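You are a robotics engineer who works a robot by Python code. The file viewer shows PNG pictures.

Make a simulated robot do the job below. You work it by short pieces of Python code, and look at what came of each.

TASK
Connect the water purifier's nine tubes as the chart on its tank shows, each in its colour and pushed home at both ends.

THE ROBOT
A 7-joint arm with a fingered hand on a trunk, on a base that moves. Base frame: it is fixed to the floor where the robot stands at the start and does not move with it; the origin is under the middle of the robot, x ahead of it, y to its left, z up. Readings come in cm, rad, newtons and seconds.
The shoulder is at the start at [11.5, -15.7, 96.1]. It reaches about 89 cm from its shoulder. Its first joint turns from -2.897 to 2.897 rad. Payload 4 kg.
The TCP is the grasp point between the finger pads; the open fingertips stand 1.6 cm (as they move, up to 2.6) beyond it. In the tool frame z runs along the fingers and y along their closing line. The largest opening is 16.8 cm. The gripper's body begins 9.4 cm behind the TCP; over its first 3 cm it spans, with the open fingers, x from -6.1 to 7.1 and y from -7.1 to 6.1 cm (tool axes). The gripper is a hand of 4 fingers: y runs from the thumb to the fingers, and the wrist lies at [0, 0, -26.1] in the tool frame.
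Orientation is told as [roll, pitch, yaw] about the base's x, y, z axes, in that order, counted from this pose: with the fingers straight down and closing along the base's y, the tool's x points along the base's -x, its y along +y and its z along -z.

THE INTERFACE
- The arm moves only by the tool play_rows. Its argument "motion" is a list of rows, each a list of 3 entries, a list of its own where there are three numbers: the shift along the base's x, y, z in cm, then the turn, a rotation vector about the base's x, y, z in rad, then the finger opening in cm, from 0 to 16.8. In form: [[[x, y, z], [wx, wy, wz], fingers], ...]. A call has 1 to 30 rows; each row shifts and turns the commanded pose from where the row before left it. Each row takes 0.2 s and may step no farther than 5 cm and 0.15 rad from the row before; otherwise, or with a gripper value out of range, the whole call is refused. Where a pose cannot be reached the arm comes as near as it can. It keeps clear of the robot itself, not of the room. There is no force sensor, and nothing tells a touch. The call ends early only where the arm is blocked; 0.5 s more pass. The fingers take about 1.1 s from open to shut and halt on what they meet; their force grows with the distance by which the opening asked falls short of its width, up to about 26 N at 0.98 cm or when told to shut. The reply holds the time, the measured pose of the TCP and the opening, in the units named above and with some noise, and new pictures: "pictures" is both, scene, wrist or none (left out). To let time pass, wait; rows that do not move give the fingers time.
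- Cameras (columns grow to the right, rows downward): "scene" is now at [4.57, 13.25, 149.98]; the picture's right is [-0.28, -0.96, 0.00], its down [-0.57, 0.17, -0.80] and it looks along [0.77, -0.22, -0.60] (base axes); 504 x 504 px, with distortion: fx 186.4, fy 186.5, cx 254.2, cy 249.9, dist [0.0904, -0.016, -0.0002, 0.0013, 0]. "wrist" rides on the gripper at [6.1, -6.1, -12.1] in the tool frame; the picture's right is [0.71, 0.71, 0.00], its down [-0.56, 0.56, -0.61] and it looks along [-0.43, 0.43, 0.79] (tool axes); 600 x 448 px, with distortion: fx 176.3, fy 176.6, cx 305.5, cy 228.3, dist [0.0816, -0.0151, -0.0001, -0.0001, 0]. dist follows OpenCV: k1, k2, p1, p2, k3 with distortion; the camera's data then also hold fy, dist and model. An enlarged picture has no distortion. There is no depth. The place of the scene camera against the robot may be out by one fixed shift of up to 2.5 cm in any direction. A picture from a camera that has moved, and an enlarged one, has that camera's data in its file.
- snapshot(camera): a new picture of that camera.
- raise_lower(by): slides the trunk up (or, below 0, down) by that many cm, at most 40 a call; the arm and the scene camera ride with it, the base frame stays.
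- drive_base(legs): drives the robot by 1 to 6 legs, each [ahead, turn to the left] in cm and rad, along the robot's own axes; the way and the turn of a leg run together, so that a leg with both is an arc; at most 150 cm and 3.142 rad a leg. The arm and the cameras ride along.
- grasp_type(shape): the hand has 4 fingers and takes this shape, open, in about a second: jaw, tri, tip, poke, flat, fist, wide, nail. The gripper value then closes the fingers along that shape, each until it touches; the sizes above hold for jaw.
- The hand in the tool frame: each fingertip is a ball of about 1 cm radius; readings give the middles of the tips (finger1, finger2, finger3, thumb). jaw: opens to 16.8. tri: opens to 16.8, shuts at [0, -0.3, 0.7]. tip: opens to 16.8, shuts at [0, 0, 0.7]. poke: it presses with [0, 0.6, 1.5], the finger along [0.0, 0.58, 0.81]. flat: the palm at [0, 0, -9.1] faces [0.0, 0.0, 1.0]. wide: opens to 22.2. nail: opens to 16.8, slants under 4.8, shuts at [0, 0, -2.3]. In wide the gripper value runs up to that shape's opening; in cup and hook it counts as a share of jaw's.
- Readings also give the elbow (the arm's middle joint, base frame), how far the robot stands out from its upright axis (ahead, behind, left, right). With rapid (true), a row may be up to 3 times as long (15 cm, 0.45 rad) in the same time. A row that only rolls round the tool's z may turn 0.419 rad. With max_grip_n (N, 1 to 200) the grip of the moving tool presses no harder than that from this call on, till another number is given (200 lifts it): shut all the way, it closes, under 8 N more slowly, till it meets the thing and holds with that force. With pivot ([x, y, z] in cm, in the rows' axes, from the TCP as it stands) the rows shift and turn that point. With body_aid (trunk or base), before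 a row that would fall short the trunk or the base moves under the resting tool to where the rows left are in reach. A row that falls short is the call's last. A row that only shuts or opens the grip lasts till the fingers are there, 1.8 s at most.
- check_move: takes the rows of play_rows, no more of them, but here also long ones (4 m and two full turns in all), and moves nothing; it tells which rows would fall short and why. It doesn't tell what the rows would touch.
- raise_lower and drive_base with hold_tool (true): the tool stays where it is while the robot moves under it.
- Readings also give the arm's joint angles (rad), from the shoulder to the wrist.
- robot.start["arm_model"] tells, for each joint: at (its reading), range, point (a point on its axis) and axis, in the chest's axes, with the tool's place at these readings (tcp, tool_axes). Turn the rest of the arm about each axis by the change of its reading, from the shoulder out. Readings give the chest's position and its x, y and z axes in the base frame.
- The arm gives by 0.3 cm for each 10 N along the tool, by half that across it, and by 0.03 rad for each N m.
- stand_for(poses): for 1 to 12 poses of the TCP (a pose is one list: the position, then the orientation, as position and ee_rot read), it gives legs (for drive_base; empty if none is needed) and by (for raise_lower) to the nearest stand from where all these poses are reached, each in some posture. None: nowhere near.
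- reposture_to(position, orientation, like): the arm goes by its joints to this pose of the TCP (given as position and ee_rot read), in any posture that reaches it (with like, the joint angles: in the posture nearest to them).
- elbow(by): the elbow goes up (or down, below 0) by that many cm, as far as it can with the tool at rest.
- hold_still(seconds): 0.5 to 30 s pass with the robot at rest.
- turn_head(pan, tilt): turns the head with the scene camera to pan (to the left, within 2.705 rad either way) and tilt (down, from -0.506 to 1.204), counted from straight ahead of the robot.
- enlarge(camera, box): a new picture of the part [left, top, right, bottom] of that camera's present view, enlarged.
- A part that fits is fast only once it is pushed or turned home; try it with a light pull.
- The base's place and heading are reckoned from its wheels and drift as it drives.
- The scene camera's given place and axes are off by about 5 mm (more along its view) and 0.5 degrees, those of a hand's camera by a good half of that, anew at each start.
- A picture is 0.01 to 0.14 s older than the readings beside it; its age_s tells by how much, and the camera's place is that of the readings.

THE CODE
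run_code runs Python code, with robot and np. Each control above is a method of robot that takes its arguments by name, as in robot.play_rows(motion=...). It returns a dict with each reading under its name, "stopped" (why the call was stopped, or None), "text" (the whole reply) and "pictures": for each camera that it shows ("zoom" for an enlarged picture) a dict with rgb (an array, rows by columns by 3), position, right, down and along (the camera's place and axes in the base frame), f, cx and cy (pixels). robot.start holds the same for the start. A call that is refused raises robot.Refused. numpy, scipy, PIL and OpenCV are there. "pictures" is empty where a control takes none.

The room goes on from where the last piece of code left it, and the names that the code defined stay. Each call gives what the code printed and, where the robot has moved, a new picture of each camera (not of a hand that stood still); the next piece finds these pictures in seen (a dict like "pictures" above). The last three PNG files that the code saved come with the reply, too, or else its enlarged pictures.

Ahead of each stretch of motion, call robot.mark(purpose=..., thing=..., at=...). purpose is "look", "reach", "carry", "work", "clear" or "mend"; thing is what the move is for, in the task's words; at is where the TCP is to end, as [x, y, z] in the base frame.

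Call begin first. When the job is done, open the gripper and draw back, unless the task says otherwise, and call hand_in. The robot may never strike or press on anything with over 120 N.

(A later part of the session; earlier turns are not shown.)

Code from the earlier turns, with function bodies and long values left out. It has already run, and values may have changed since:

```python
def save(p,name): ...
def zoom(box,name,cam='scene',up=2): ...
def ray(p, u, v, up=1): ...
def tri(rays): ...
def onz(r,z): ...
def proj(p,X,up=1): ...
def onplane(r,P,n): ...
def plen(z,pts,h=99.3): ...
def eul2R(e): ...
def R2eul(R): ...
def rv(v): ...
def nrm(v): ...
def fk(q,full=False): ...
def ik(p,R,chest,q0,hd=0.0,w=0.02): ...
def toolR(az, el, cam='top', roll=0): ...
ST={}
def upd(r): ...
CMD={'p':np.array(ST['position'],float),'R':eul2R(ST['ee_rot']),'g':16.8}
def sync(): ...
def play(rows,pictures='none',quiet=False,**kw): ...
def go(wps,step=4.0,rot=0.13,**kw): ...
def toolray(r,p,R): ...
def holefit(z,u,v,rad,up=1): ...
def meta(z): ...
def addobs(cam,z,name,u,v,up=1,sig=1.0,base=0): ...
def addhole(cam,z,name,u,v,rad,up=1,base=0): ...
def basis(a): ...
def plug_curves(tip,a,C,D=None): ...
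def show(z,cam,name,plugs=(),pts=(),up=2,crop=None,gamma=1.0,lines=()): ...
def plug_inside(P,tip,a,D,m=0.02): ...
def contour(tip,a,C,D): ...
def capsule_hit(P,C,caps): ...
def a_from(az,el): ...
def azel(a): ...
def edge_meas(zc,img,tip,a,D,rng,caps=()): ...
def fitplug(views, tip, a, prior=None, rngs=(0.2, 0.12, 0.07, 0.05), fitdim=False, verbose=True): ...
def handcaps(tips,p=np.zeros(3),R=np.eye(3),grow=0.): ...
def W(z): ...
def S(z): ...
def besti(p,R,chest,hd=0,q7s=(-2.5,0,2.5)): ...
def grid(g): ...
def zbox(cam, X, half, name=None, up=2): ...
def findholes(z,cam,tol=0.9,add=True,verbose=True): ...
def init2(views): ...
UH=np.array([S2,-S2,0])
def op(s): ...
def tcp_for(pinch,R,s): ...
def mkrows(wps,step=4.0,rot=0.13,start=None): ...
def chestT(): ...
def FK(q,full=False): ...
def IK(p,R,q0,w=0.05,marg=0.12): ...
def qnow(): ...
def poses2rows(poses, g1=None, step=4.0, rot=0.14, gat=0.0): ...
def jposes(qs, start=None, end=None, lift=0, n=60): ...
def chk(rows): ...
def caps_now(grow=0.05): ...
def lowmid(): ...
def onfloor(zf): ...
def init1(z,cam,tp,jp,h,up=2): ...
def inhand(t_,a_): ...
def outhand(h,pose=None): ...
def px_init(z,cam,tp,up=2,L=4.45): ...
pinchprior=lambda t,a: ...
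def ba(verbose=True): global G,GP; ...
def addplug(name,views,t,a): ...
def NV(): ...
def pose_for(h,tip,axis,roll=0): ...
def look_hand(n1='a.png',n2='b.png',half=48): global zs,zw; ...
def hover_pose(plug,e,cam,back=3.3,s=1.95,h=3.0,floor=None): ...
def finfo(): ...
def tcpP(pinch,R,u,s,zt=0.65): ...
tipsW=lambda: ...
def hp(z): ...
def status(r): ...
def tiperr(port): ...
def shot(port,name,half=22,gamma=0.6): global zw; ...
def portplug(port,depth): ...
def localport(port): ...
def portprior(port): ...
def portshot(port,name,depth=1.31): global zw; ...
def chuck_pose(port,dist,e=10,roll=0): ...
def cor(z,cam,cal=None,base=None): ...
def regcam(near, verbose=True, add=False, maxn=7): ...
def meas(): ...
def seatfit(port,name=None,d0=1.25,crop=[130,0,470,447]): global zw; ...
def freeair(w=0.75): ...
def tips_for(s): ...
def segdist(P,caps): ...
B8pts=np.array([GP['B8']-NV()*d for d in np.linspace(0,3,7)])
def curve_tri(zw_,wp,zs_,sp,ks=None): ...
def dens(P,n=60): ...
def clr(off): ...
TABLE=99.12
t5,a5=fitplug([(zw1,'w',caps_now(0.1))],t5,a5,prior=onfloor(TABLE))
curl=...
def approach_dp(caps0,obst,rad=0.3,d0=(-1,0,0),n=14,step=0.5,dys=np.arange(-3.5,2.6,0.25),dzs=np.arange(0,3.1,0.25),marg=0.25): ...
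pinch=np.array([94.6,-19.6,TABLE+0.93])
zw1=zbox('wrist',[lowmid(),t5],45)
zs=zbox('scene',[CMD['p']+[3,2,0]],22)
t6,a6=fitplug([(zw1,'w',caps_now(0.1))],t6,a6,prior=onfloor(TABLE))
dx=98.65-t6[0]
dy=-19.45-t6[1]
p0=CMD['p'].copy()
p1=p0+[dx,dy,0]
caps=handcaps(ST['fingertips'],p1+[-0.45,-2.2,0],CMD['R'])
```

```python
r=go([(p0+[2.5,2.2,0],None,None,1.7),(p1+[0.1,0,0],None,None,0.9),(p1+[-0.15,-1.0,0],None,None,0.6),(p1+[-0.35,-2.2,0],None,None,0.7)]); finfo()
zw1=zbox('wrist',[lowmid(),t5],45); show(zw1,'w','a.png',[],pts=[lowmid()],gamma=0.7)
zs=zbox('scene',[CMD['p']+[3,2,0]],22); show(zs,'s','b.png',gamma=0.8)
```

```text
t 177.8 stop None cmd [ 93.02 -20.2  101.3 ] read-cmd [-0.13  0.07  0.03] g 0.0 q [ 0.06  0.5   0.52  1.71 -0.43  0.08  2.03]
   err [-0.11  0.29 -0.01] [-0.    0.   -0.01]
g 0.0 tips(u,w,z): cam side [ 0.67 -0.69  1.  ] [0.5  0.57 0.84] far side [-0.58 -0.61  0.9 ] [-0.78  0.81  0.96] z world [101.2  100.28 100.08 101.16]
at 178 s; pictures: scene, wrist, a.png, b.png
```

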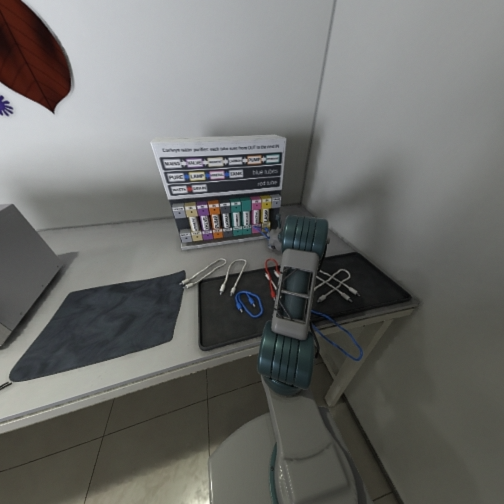

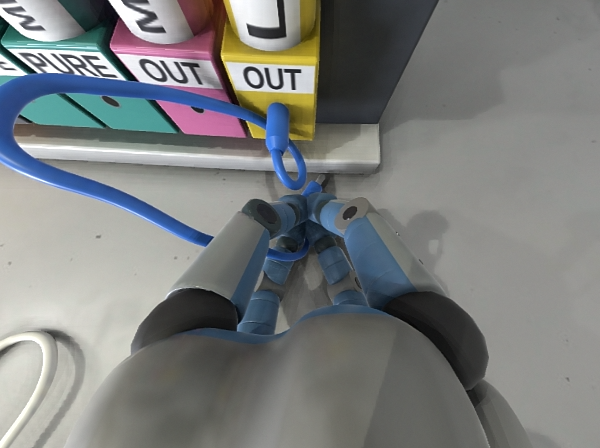

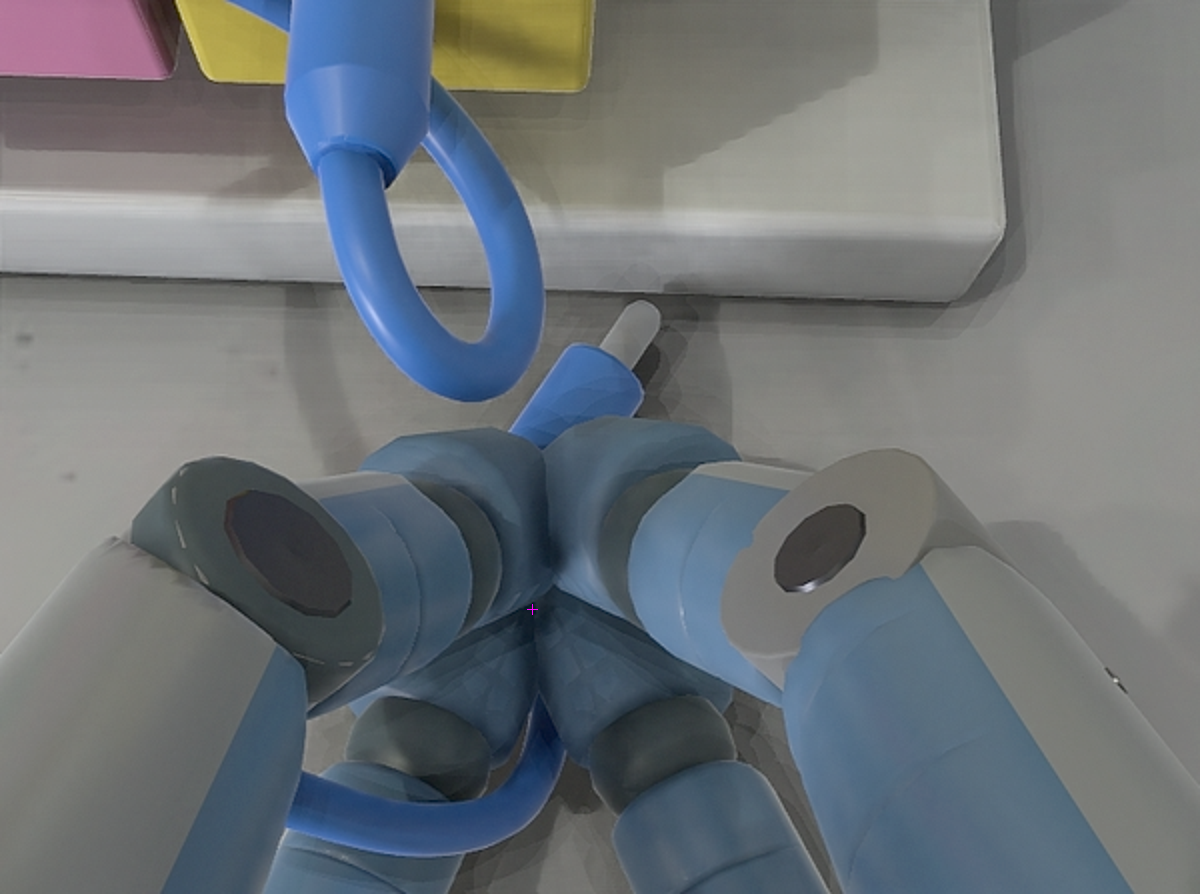

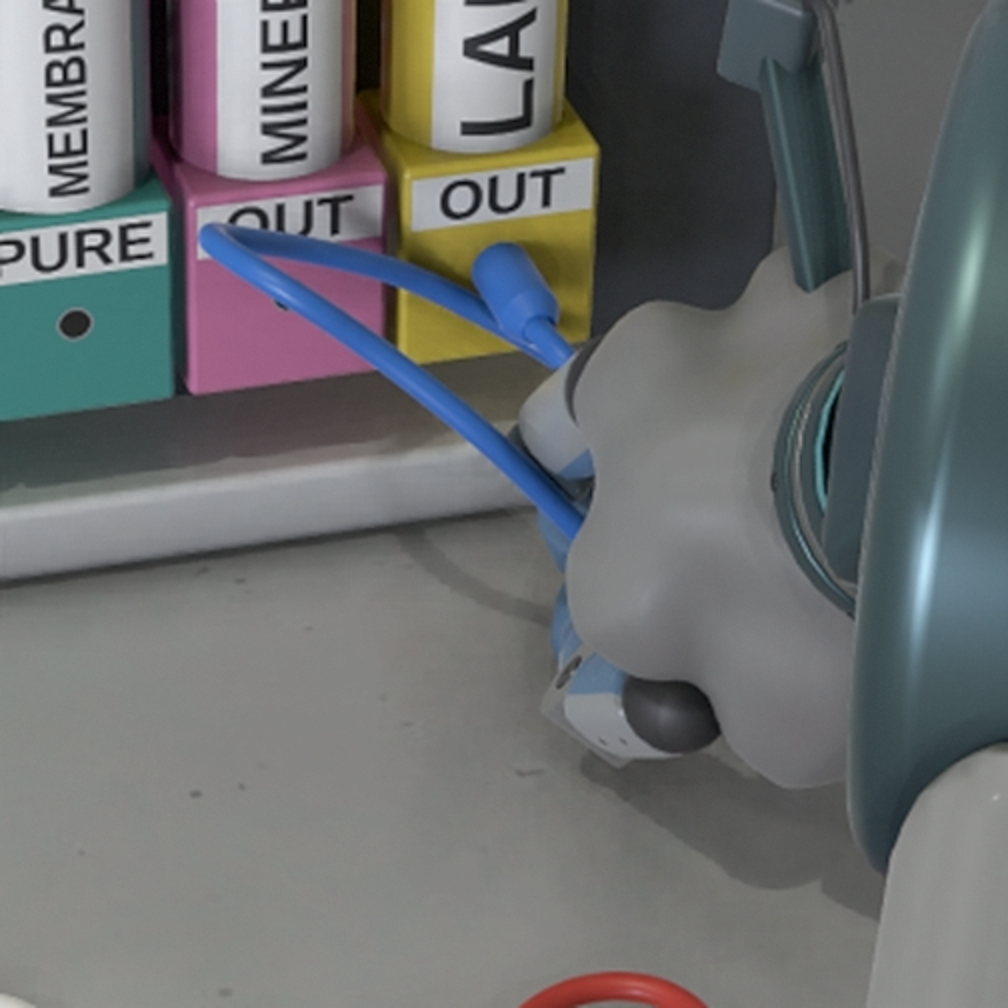

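```python
t6,a6=init1(zw1,'w',(645,312),(500,480),TABLE+0.72); t6,a6=fitplug([(zw1,'w',caps_now(0.1))],t6,a6,prior=onfloor(TABLE)); J=t6-a6*4.11; print('junction',J,lowmid())
pm,Rm=meas(); Rz=rv([0,0,np.radians(24)]); Jn=np.array([94.55,-19.6,J[2]]); pn=Jn+Rz@(pm-J)+(CMD['p']-pm)*[0.5,0.5,1]; Rn=Rz@CMD['R']; print(pn,'tip',Jn+Rz@a6*4.11)
caps=handcaps(ST['fingertips'],pn,Rn); print('curl',(segdist(dens(curl),caps)-.3).min(),'B8',(segdist(B8pts[:5],caps)-.7).min())
rows=mkrows([(pn,Rn,None)],rot=0.11); print(IK(pn,Rn,qnow()))
r=play(rows); finfo()
zw1=zbox('wrist',[lowmid(),t5],45); show(zw1,'w','a.png',[(Jn+Rz@a6*4.11,Rz@a6)],pts=[lowmid()],gamma=0.7)
zs=zbox('scene',[CMD['p']+[3,2,0]],22); show(zs,'s','b.png',gamma=0.8)
```

```text
fit tip [ 97.81 -21.52 100.31] az,el [-31.1  -3.6] n [52] med 0.57 sd [0.09 0.02 0.15] [0.46 0.8 ] {}
junction [ 94.3  -19.4  100.57] [ 93.22 -19.82 100.18]
[ 93.54 -20.78 101.3 ] tip [ 98.62 -20.11 100.31]
curl 0.7975066132678401 B8 3.0769241469099757
(array([ 0.31,  0.36,  0.77,  1.3 , -0.85,  0.37,  1.88]), 0.0)
t 179.2 stop None cmd [ 93.54 -20.78 101.3 ] read-cmd [-0.14  0.06  0.02] g 0.0 q [ 0.31  0.36  0.77  1.31 -0.85  0.37  1.87]
   err [-0.07  0.21 -0.  ] [0. 0. 0.]
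g 0.0 tips(u,w,z): cam side [ 0.67 -0.69  1.  ] [0.5  0.57 0.84] far side [-0.58 -0.61  0.9 ] [-0.78  0.81  0.96] z world [101.22 100.3  100.11 101.19]
at 180 s; pictures: scene, wrist, a.png, b.png
```

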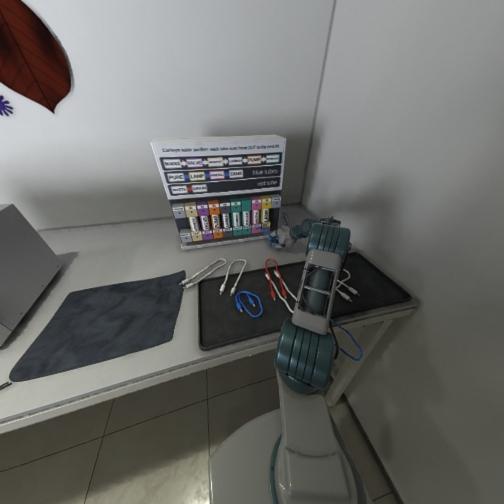

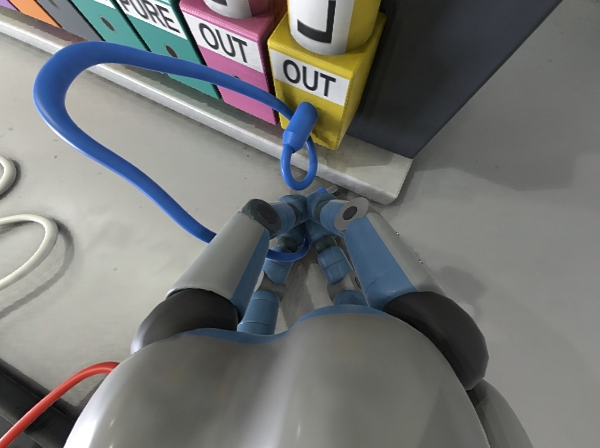

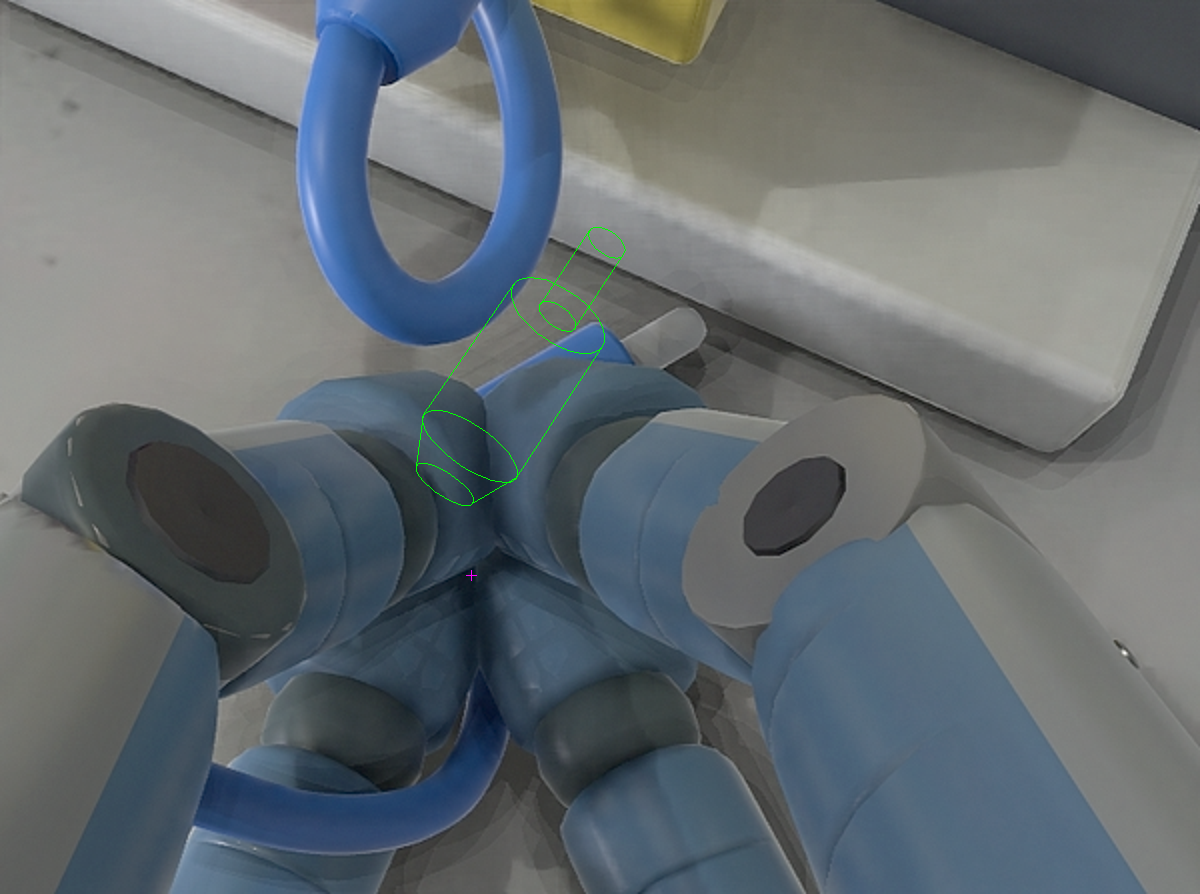

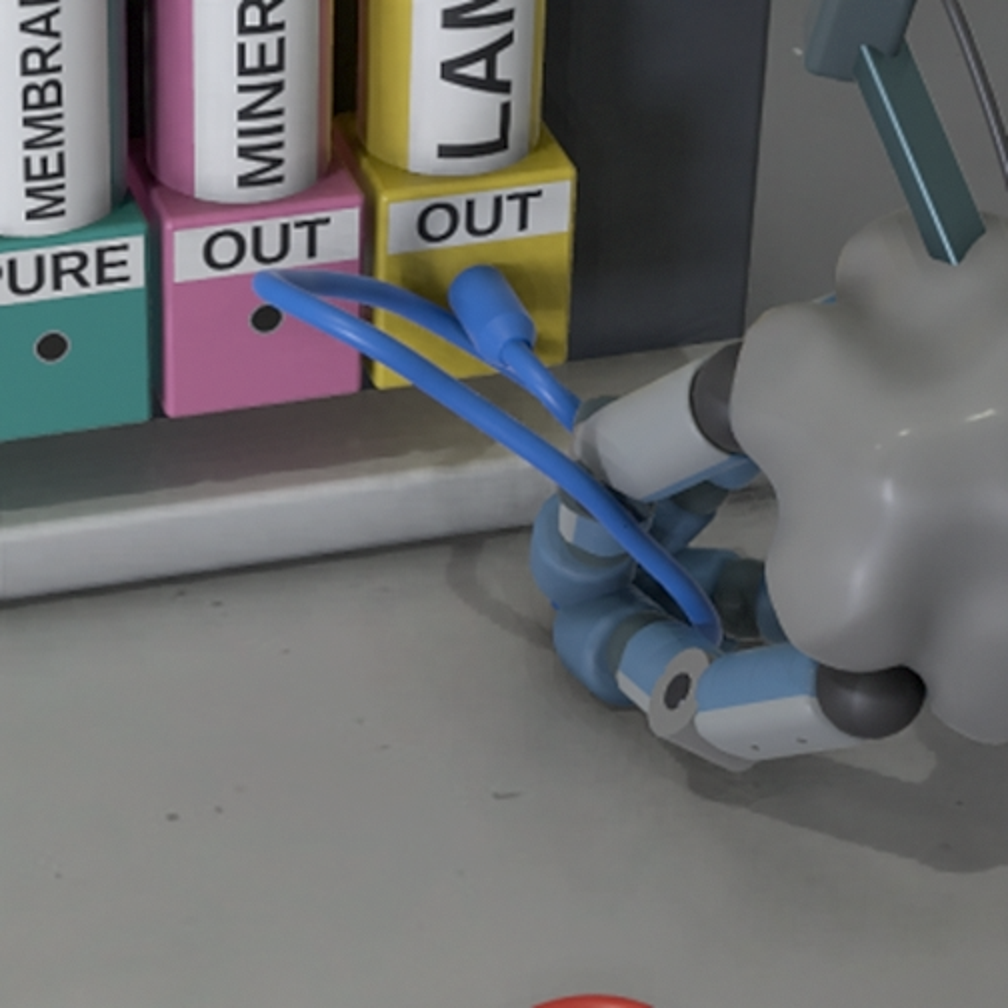

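```python
foot=np.array([onz(ray(W(zw1),*px,2),TABLE) for px in [(1048,450),(900,385),(750,320),(400,170),(150,62)]]); print(foot)
t7,a7=init1(zw1,'w',(695,325),(440,470),TABLE+0.72); t7,a7=fitplug([(zw1,'w',caps_now(0.1))],t7,a7,prior=lambda t_,a_:np.r_[onfloor(TABLE)(t_,a_)]*3); print('junction',t7-a7*4.11,lowmid())
show(zw1,'w','a.png',[(t7,a7)],gamma=0.7)
```

```text
[[ 98.86 -26.7   99.12]
 [ 98.95 -24.52  99.12]
 [ 99.02 -22.26  99.12]
 [ 99.18 -16.73  99.12]
 [ 99.31 -12.54  99.12]]
fit tip [ 98.32 -21.59  99.79] az,el [-33.3  -1.7] n [44] med 0.39 sd [0.02 0.01 0.03] [0.41 0.77] {}
junction [ 94.89 -19.34  99.91] [ 93.71 -20.35 100.2 ]
at 180 s; pictures: a.png
```

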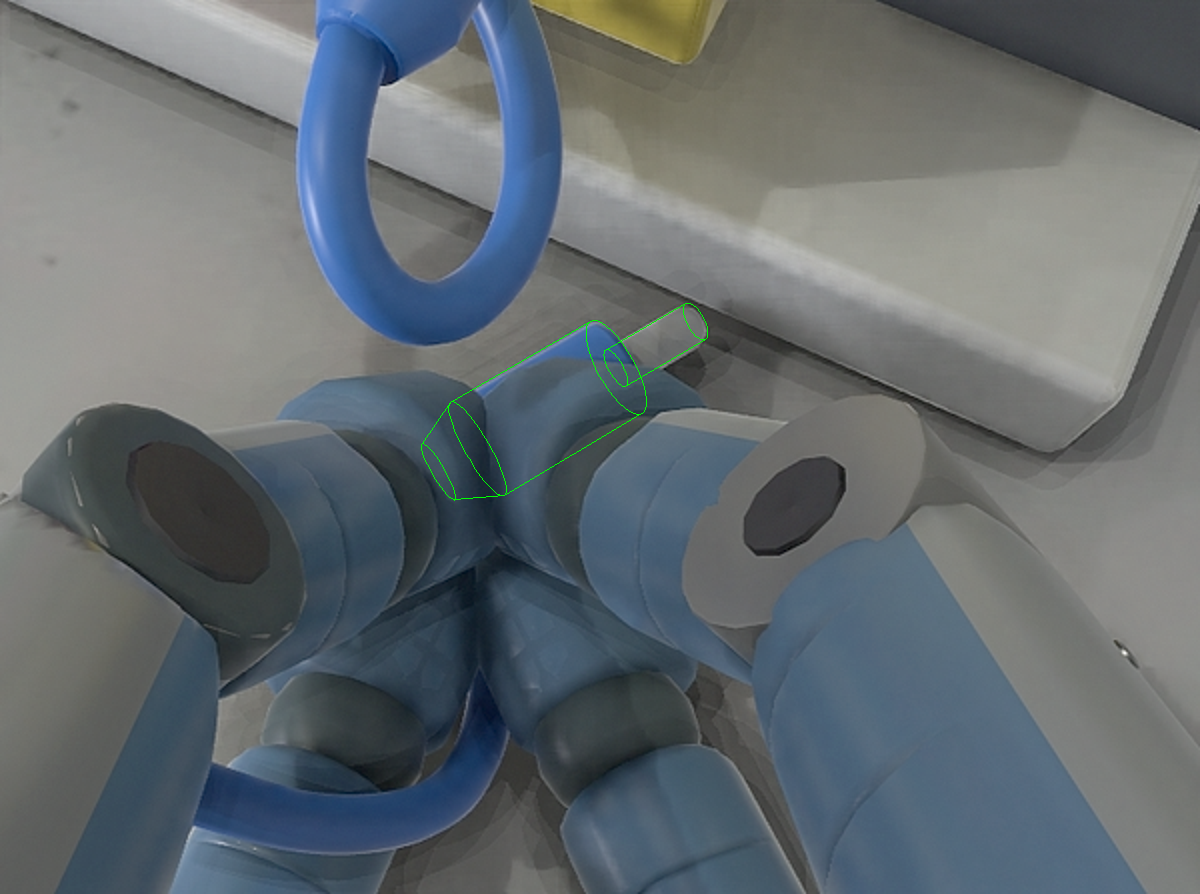

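```python
R=toolR(-3,38,'top'); z0=CMD['p'][2]
r=go([([93.0,-18.2,z0],R,None,1.5),([93.95,-18.15,z0],None,None,0.6),([93.95,-18.15,z0],None,None),([93.65,-18.8,z0],None,None),([93.45,-19.5,z0],None,None),([93.35,-20.3,z0],None,None)],rot=0.13); finfo()
zw1=zbox('wrist',[lowmid(),t5],45); show(zw1,'w','a.png',[],pts=[lowmid()],gamma=0.7)
```

```text
t 181.9 stop None cmd [ 93.35 -20.3  101.3 ] read-cmd [-0.09  0.22  0.03] g 0.0 q [ 0.04  0.49  0.51  1.72 -0.38  0.06  2.07]
   err [0.01 0.14 0.08] [-0.   -0.01 -0.  ]
g 0.0 tips(u,w,z): cam side [ 0.67 -0.69  1.  ] [0.5  0.57 0.84] far side [-0.58 -0.61  0.9 ] [-0.78  0.81  0.96] z world [101.3  100.37 100.18 101.26]
at 182 s; pictures: scene, wrist, a.png
```

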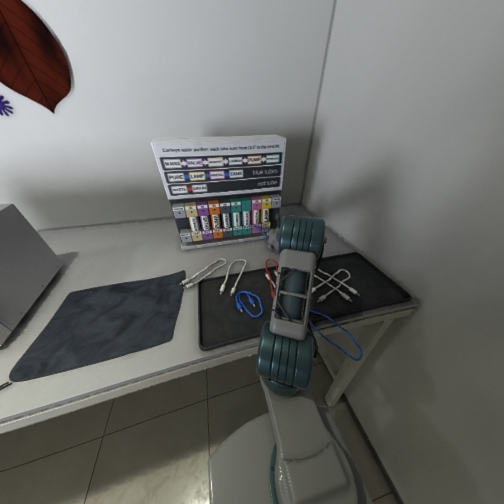

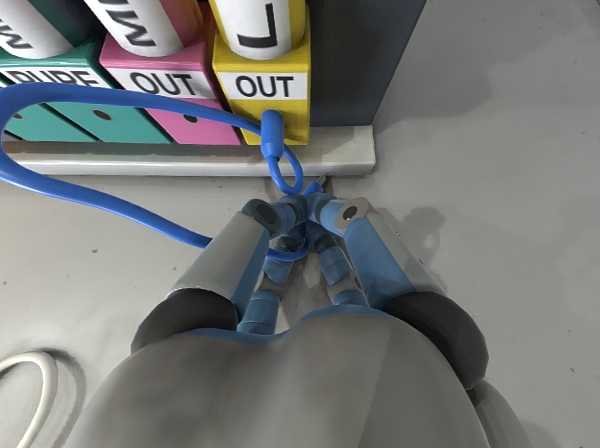

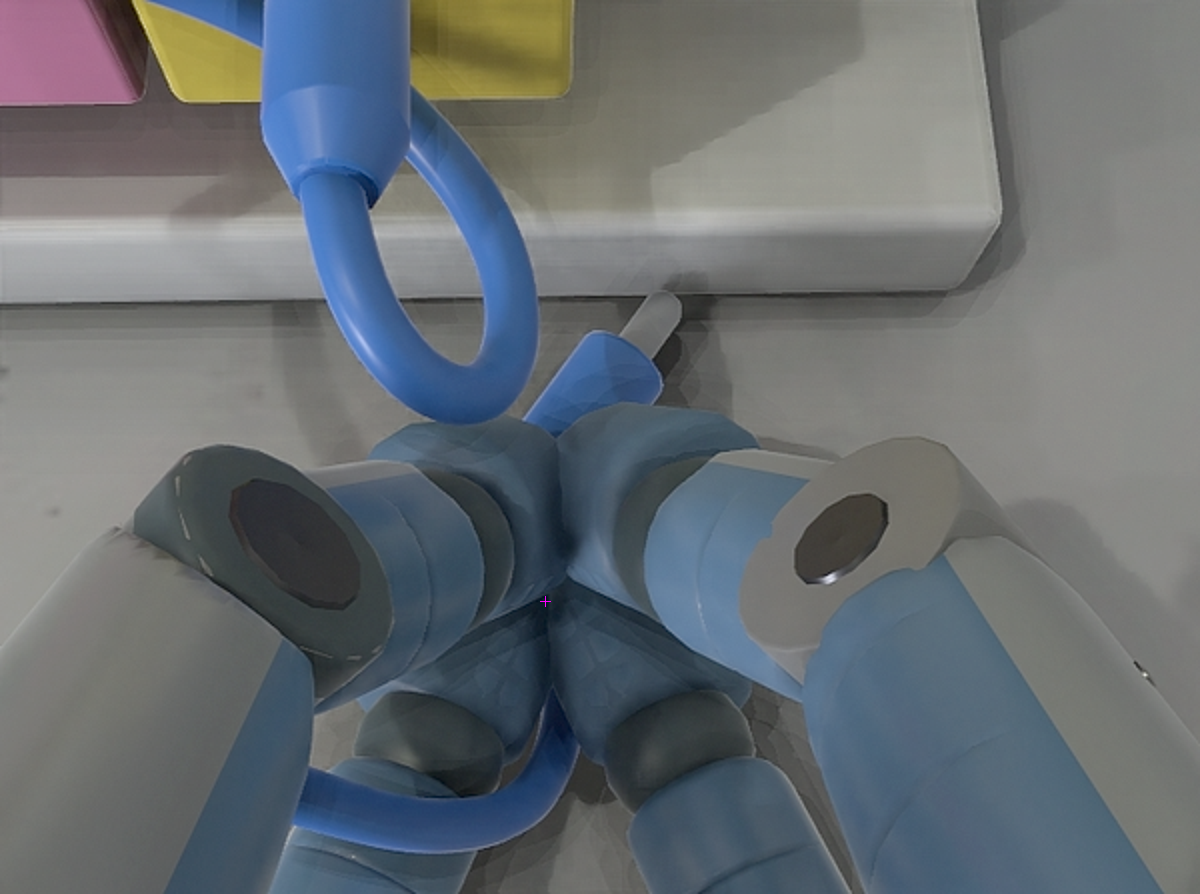

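```python
R=toolR(-28,38,'top'); z0=CMD['p'][2]; pn=np.array([91.4,-17.2,z0])
caps=handcaps(tips_for(1.78),pn+[0,0,0.55],R); print('curl',(segdist(dens(curl),caps)-.3).min(),'B8',(segdist(B8pts[:5],caps)-.7).min(),IK(pn,R,qnow()))
robot.mark(purpose='mend',thing='blue tube, second plug',at=pn.round(1).tolist())
r=go([([91.8,-19.5,z0],toolR(-11,38,'top'),None,1.5),(pn,R,None,1.5),(pn+[0,0,0.05],None,1.0),(pn+[0.1,0,0.3],None,2.1),(pn+[0.3,0,0.55],None,3.2)],rot=0.13); finfo()
zw1=zbox('wrist',[lowmid(),t5],45); show(zw1,'w','a.png',[],pts=[lowmid()],gamma=0.7)
```

```text
curl 1.7938344382389386 B8 3.0080036000663952 (array([-0.27,  0.54,  0.45,  1.8 ,  0.17, -0.01,  2.49]), 0.0)
t 184.7 stop None cmd [ 91.7  -17.2  101.85] read-cmd [-0.    0.23  0.05] g 3.23 q [-0.26  0.53  0.45  1.79  0.17  0.01  2.49]
   err [ 0.09  0.29 -0.02] [-0. -0.  0.]
g 3.23 tips(u,w,z): cam side [ 1.77 -1.73  0.73] [1.85 1.85 0.65] far side [-1.86 -1.83  0.67] [-1.74  1.81  0.69] z world [102.79  99.96 100.03 102.9 ]
at 185 s; pictures: scene, wrist, a.png
```

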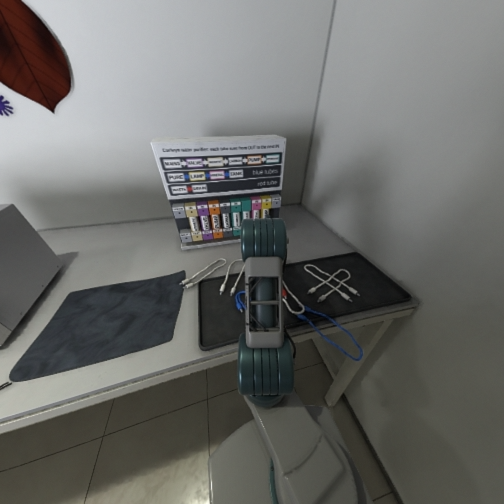

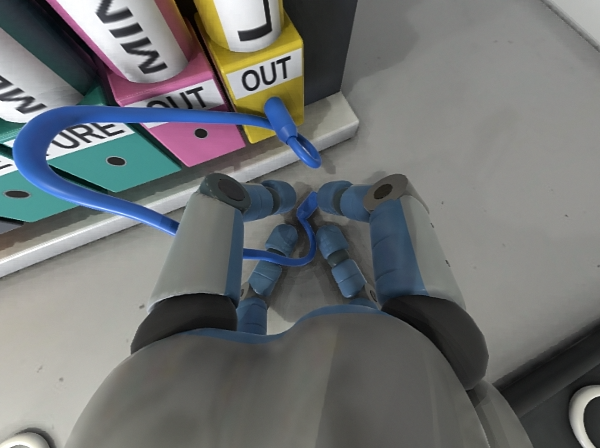

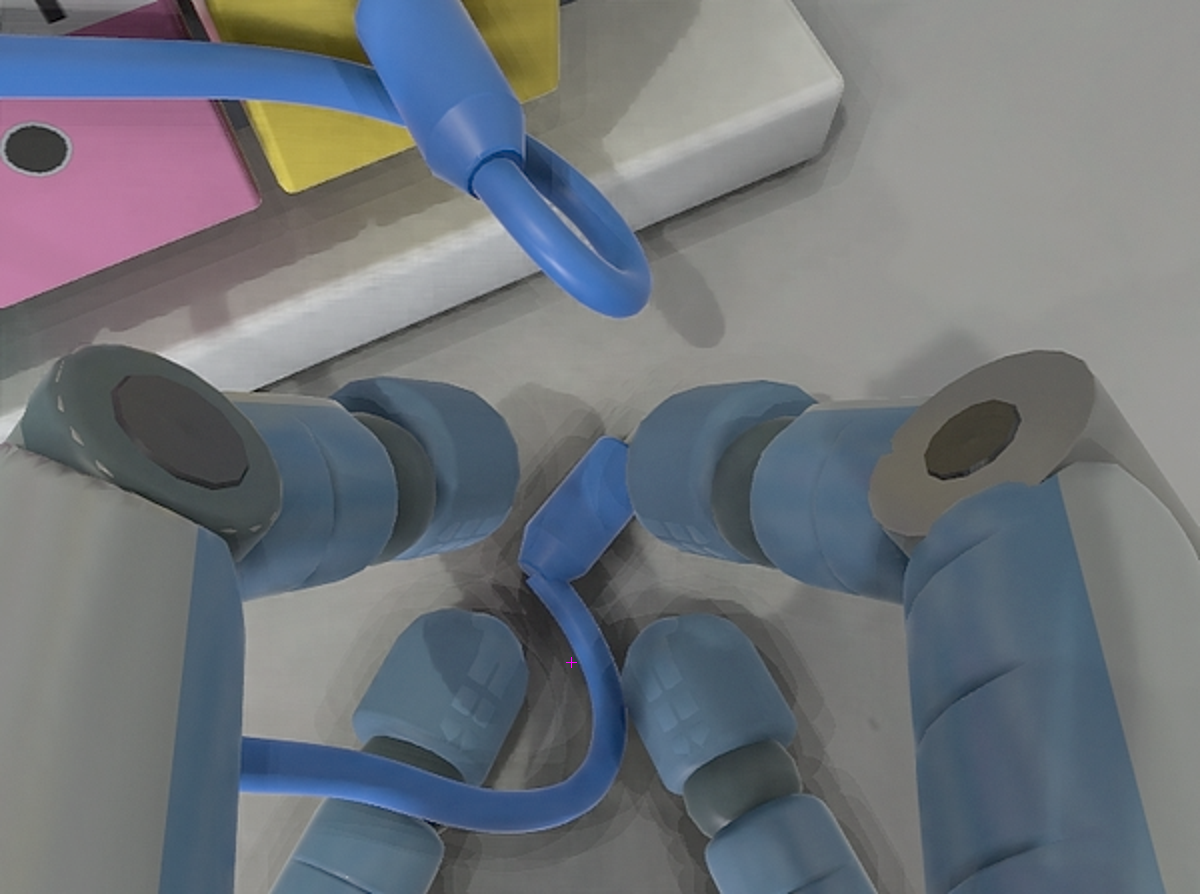

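```python
t7,a7=init1(zw1,'w',(660,425),(540,578),TABLE+0.72); t7,a7=fitplug([(zw1,'w',caps_now(0.1))],t7,a7,prior=lambda t_,a_:np.r_[onfloor(TABLE)(t_,a_)]*3); print('junction',t7-a7*4.11,lowmid())
show(zw1,'w','a.png',[(t7,a7)],gamma=0.7)
for az in (-35,-45,-55,-62):
  for e in (38,45):
    R=toolR(az,e,'top'); pinch=t7-a7*3.0; pinch[2]=TABLE+0.93; pg=tcpP(pinch,R,R@UH,1.78); caps=handcaps(tips_for(1.78),pg,R)
    print(az,e,IK(pg,R,qnow(),marg=-0.05),'curl',(segdist(dens(curl),caps)-.3).min().round(2),'B8',(segdist(B8pts[:5],caps)-.7).min().round(2),'xmax',round(max(max(A[0],B_[0])+r for A,B_,r in caps),2))
```

```text
fit tip [ 94.77 -20.57  99.81] az,el [-65.4  -0.9] n [38] med 0.32 sd [0.02 0.02 0.04] [0.42 1.31] {}
junction [ 93.05 -16.84  99.87] [ 91.28 -16.65 100.  ]
-35 38 (array([-0.28,  0.47,  0.57,  1.6 ,  0.32,  0.11,  2.58]), 0.0) curl 0.24 B8 0.82 xmax 97.44
-35 45 (array([-0.22,  0.43,  0.59,  1.47,  0.3 ,  0.33,  2.55]), 0.0) curl 0.28 B8 0.56 xmax 97.76
-45 38 (array([-0.32,  0.43,  0.66,  1.46,  0.53,  0.21,  2.69]), 0.0) curl 0.43 B8 0.42 xmax 97.57
-45 45 (array([-0.25,  0.38,  0.68,  1.33,  0.49,  0.41,  2.64]), 0.0) curl 0.26 B8 0.07 xmax 98.25
-55 38 (array([-0.32,  0.35,  0.78,  1.25,  0.73,  0.35,  2.75]), 0.0) curl 0.09 B8 -0.02 xmax 98.09
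-55 45 (array([-0.25,  0.3 ,  0.8 ,  1.13,  0.7 ,  0.53,  2.69]), 0.0) curl -0.14 B8 -0.43 xmax 98.63
-62 38 (array([-0.28,  0.26,  0.9 ,  1.04,  0.91,  0.46,  2.73]), 0.0) curl -0.13 B8 -0.34 xmax 98.39
-62 45 (array([-0.2 ,  0.19,  0.93,  0.91,  0.9 ,  0.64,  2.65]), 0.0) curl -0.4 B8 -0.78 xmax 98.84
at 185 s; pictures: a.png
```

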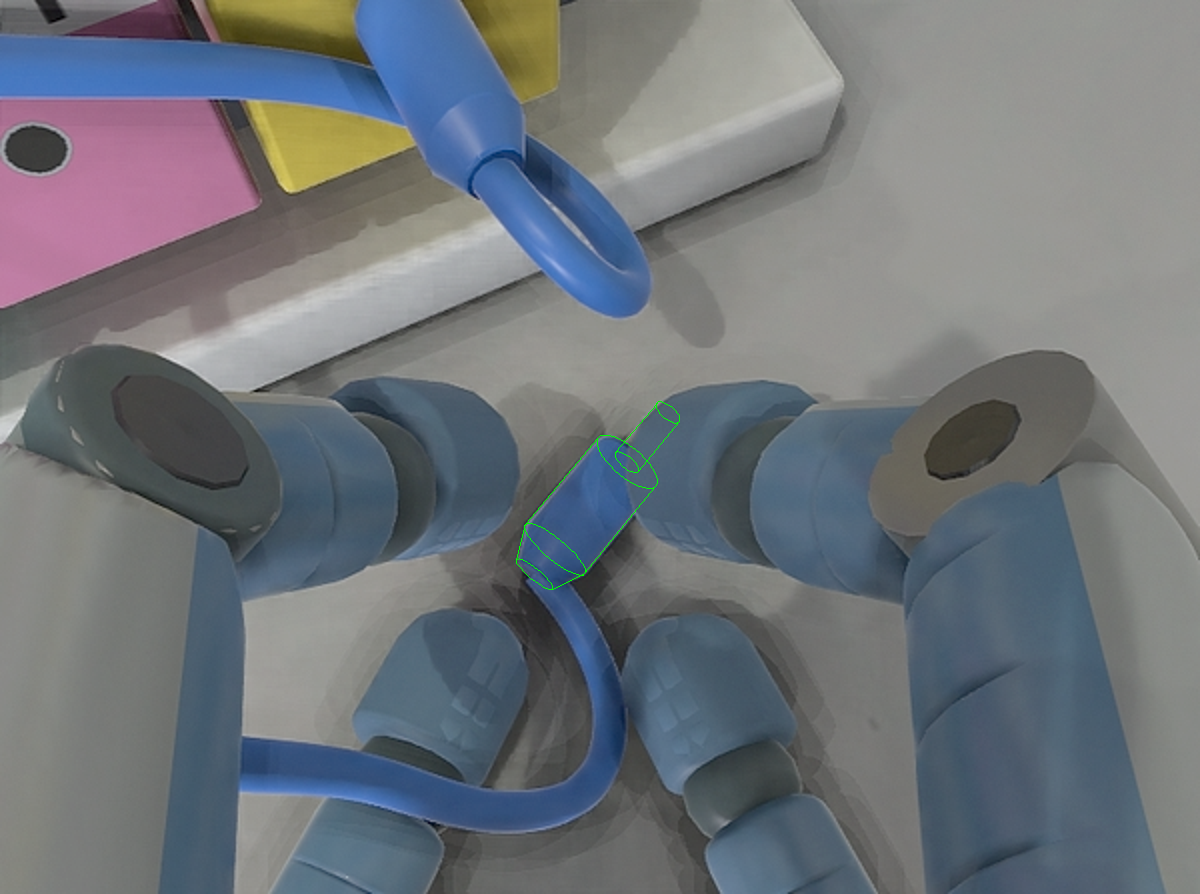

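```python
R=toolR(-46,38,'top'); s=2.05; pinch=t7-a7*3.05; pinch[2]=TABLE+0.93; pg=tcpP(pinch,R,R@UH,s)+[0,-0.15,0]
caps=handcaps(tips_for(s),pg,R); print(pg,op(s),'curl',(segdist(dens(curl),caps)-.3).min().round(2),'B8',(segdist(B8pts[:5],caps)-.7).min().round(2))
robot.mark(purpose='reach',thing='blue tube, second plug',at=pg.round(1).tolist())
mid=(CMD['p']+pg)/2+[0,0,0.15]
r=go([(mid,toolR(-35,38,'top'),op(s),1.5),(pg,R,None,1.0)],rot=0.13); finfo()
zw1=zbox('wrist',[lowmid(),t7],45); show(zw1,'w','a.png',[(t7,a7)],pts=[lowmid()],gamma=0.7)
```

```text
[ 94.02 -18.49 102.07] 3.87827560572969 curl -0.1 B8 -0.02
t 186.4 stop None cmd [ 94.02 -18.49 102.07] read-cmd [-0.13  0.27  0.05] g 3.82 q [-0.32  0.43  0.66  1.45  0.54  0.22  2.7 ]
   err [0.02 0.02 0.1 ] [-0.   -0.01  0.01]
g 3.82 tips(u,w,z): cam side [ 2.07 -2.06  0.69] [1.99 1.96 0.7 ] far side [-2.05 -2.06  0.7 ] [-2.01  2.01  0.71] z world [103.37 100.11 100.15 103.31]
at 186 s; pictures: scene, wrist, a.png
```

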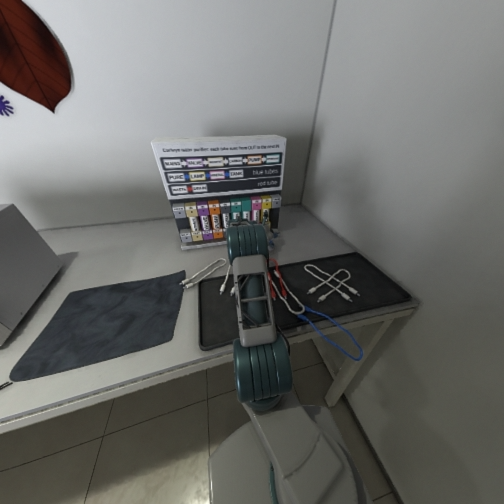

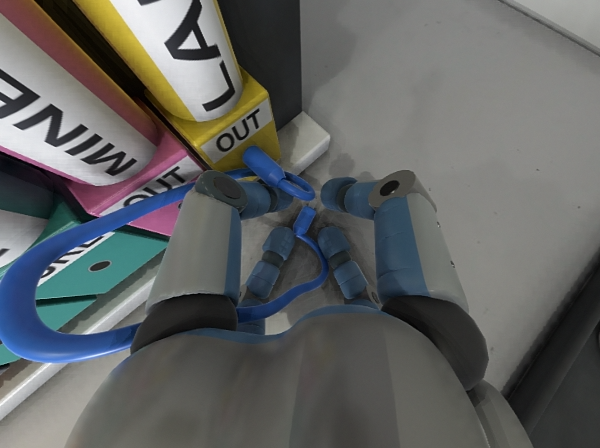

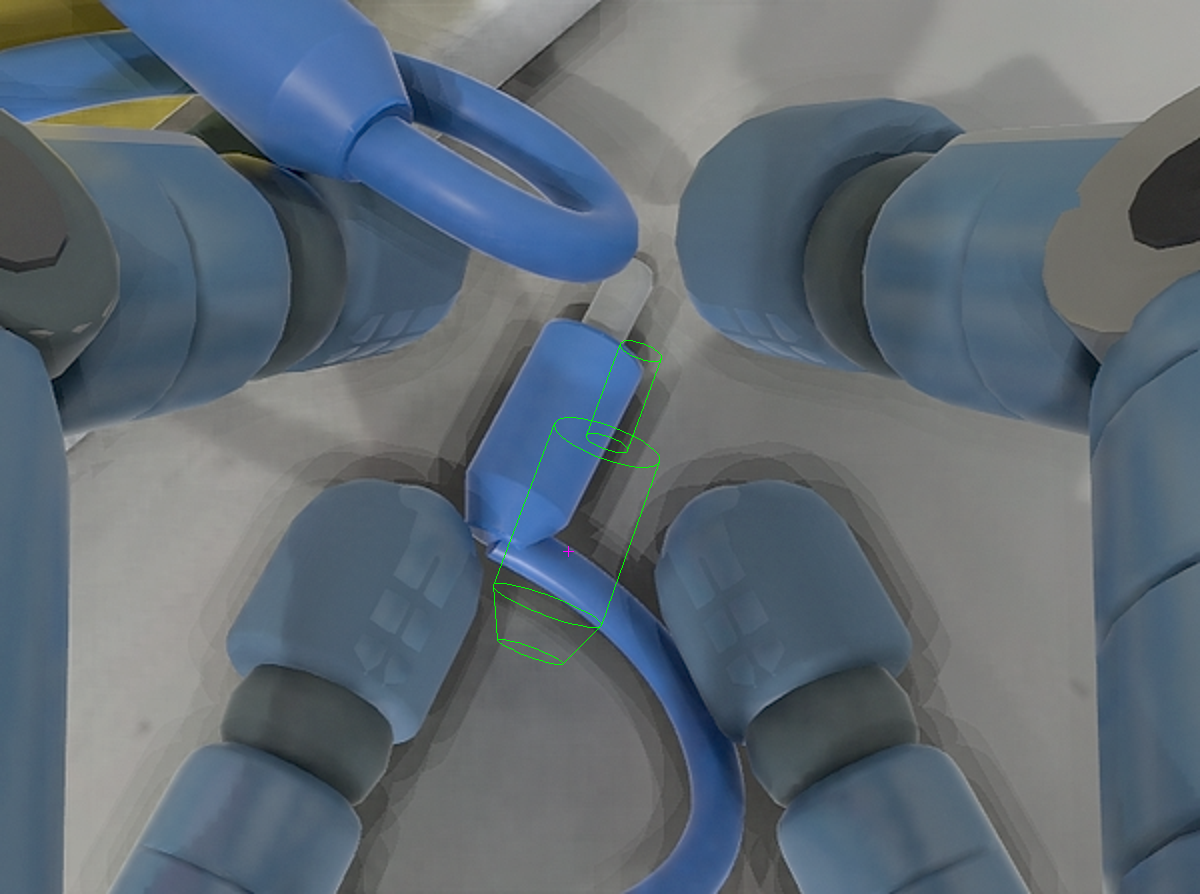

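```python
t8,a8=init1(zw1,'w',(632,268),(497,542),TABLE+0.72); t8,a8=fitplug([(zw1,'w',caps_now(0.1))],t8,a8,prior=lambda t_,a_:np.r_[onfloor(TABLE)(t_,a_)]*3); J=t8-a8*4.11; print('junction',J,lowmid(),tipsW())
for off in [(0,0,0),(-0.6,-0.3,0),(-1.2,-0.7,0),(-1.8,-1.1,0),(-2.2,-1.2,0)]:
    for s_ in (2.05,1.4):
        caps=handcaps(tips_for(s_),CMD['p']+off+np.array([0,0,-(2.05-s_)*0.7]),CMD['R']); print(off,s_,'curl',(segdist(dens(curl),caps)-.3).min().round(2),'B8',(segdist(B8pts[:5],caps)-.7).min().round(2),end=' | ')
    print()
```

```text
fit tip [ 95.61 -21.38  99.77] az,el [-71.6  -4. ] n [69] med 0.49 sd [0.02 0.02 0.07] [0.25 0.72] {}
junction [ 94.31 -17.49 100.06] [ 93.55 -18.   100.13] [[ 93.83 -21.21 103.37]
 [ 92.08 -19.41 100.11]
 [ 95.02 -16.59 100.15]
 [ 96.67 -18.38 103.31]]
(0, 0, 0) 2.05 curl -0.1 B8 -0.02 | (0, 0, 0) 1.4 curl 0.56 B8 0.44 | 
(-0.6, -0.3, 0) 2.05 curl -0.09 B8 -0.06 | (-0.6, -0.3, 0) 1.4 curl 0.47 B8 0.5 | 
(-1.2, -0.7, 0) 2.05 curl -0.27 B8 0.13 | (-1.2, -0.7, 0) 1.4 curl 0.26 B8 0.69 | 
(-1.8, -1.1, 0) 2.05 curl -0.46 B8 0.53 | (-1.8, -1.1, 0) 1.4 curl 0.03 B8 1.04 | 
(-2.2, -1.2, 0) 2.05 curl -0.55 B8 0.89 | (-2.2, -1.2, 0) 1.4 curl 0.02 B8 1.39 |
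at 186 s; pictures: none, as the robot has not moved
```

```python
p0=CMD['p'].copy(); al=nrm(a8*[1,1,0]); pe=np.array([al[1],-al[0],0])
offs=[al*0.55+pe*0.45,al*0.9+pe*1.3,al*1.5+pe*2.2]
for off in offs:
    caps=handcaps(tips_for(2.05),p0+off,CMD['R']); print(off,'curl',(segdist(dens(curl),caps)-.3).min().round(2),'B8',(segdist(B8pts[:5],caps)-.7).min().round(2))
r=go([(p0+o,None,None,0.7) for o in offs]); finfo()
zw1=zbox('wrist',[lowmid(),t8],45); show(zw1,'w','a.png',[(t8+pe*2.2,a8)],pts=[lowmid()],gamma=0.7)
```

```text
[-0.25 -0.66  0.  ] curl -0.5 B8 -0.47
[-0.95 -1.26  0.  ] curl -0.77 B8 -0.31
[-1.61 -2.12  0.  ] curl -1.31 B8 0.27
t 188.1 stop None cmd [ 92.4  -20.61 102.07] read-cmd [ 0.02  0.84 -0.02] g 4.02 q [-0.31  0.47  0.61  1.53  0.49  0.17  2.68]
   err [ 0.14  0.77 -0.04] [-0.01 -0.    0.02]
g 4.02 tips(u,w,z): cam side [ 2.07 -2.06  0.69] [2.02 2.02 0.59] far side [-1.94 -1.94  0.62] [-1.99  2.    0.6 ] z world [103.26 100.12 100.08 103.26]
at 188 s; pictures: scene, wrist, a.png
```

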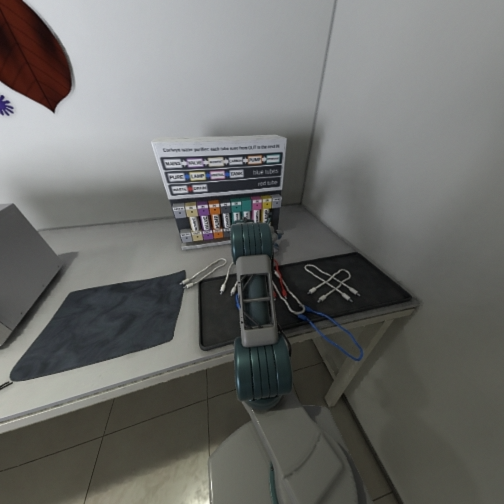

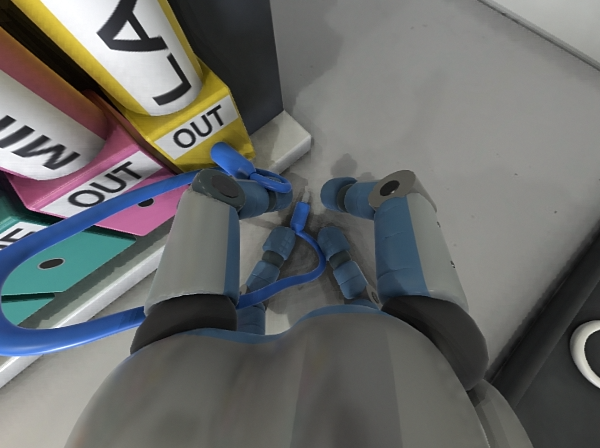

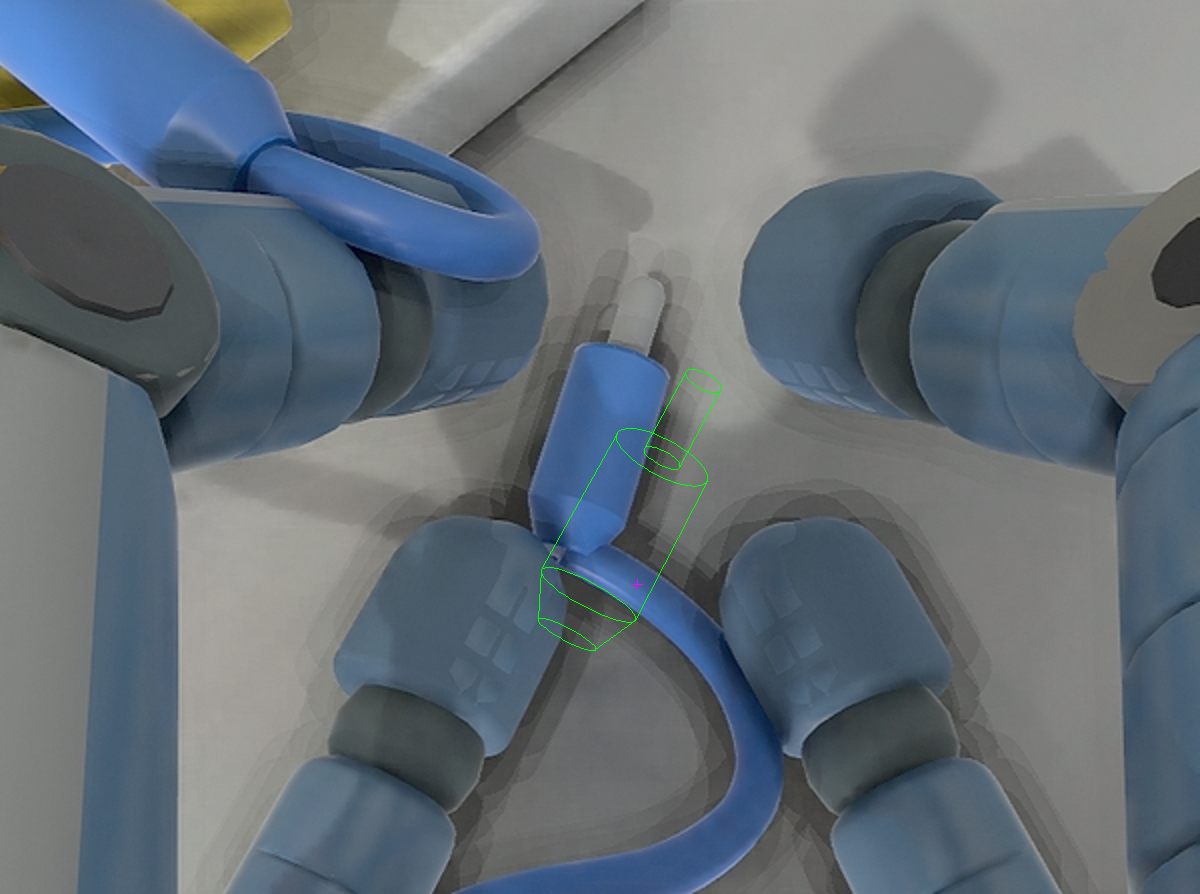

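```python
robot.mark(purpose='mend',thing='blue tube, second plug',at=[90.6,-19.4,102.1])
r=go([(CMD['p']+[-0.3,0.9,0],None,None),(CMD['p']+[-1.8,1.2,0],None,None,0.8)]); finfo()
zw1=zbox('wrist',[lowmid(),t8],45); show(zw1,'w','a.png',[],pts=[lowmid()],gamma=0.7)
seatfit('B8','b.png')
```

```text
t 189.9 stop None cmd [ 90.6  -19.41 102.07] read-cmd [0.08 0.14 0.11] g 4.01 q [-0.35  0.5   0.56  1.62  0.5   0.14  2.71]
   err [ 0.1   0.14 -0.02] [ 0.   -0.01  0.  ]
g 4.01 tips(u,w,z): cam side [ 2.07 -2.06  0.69] [2.   1.97 0.69] far side [-2.06 -2.05  0.6 ] [-2.02  2.12  0.62] z world [103.25 100.04 100.08 103.22]
B8 depth 1.46 gap -0.15
at 190 s; pictures: scene, wrist, a.png, b.png
```

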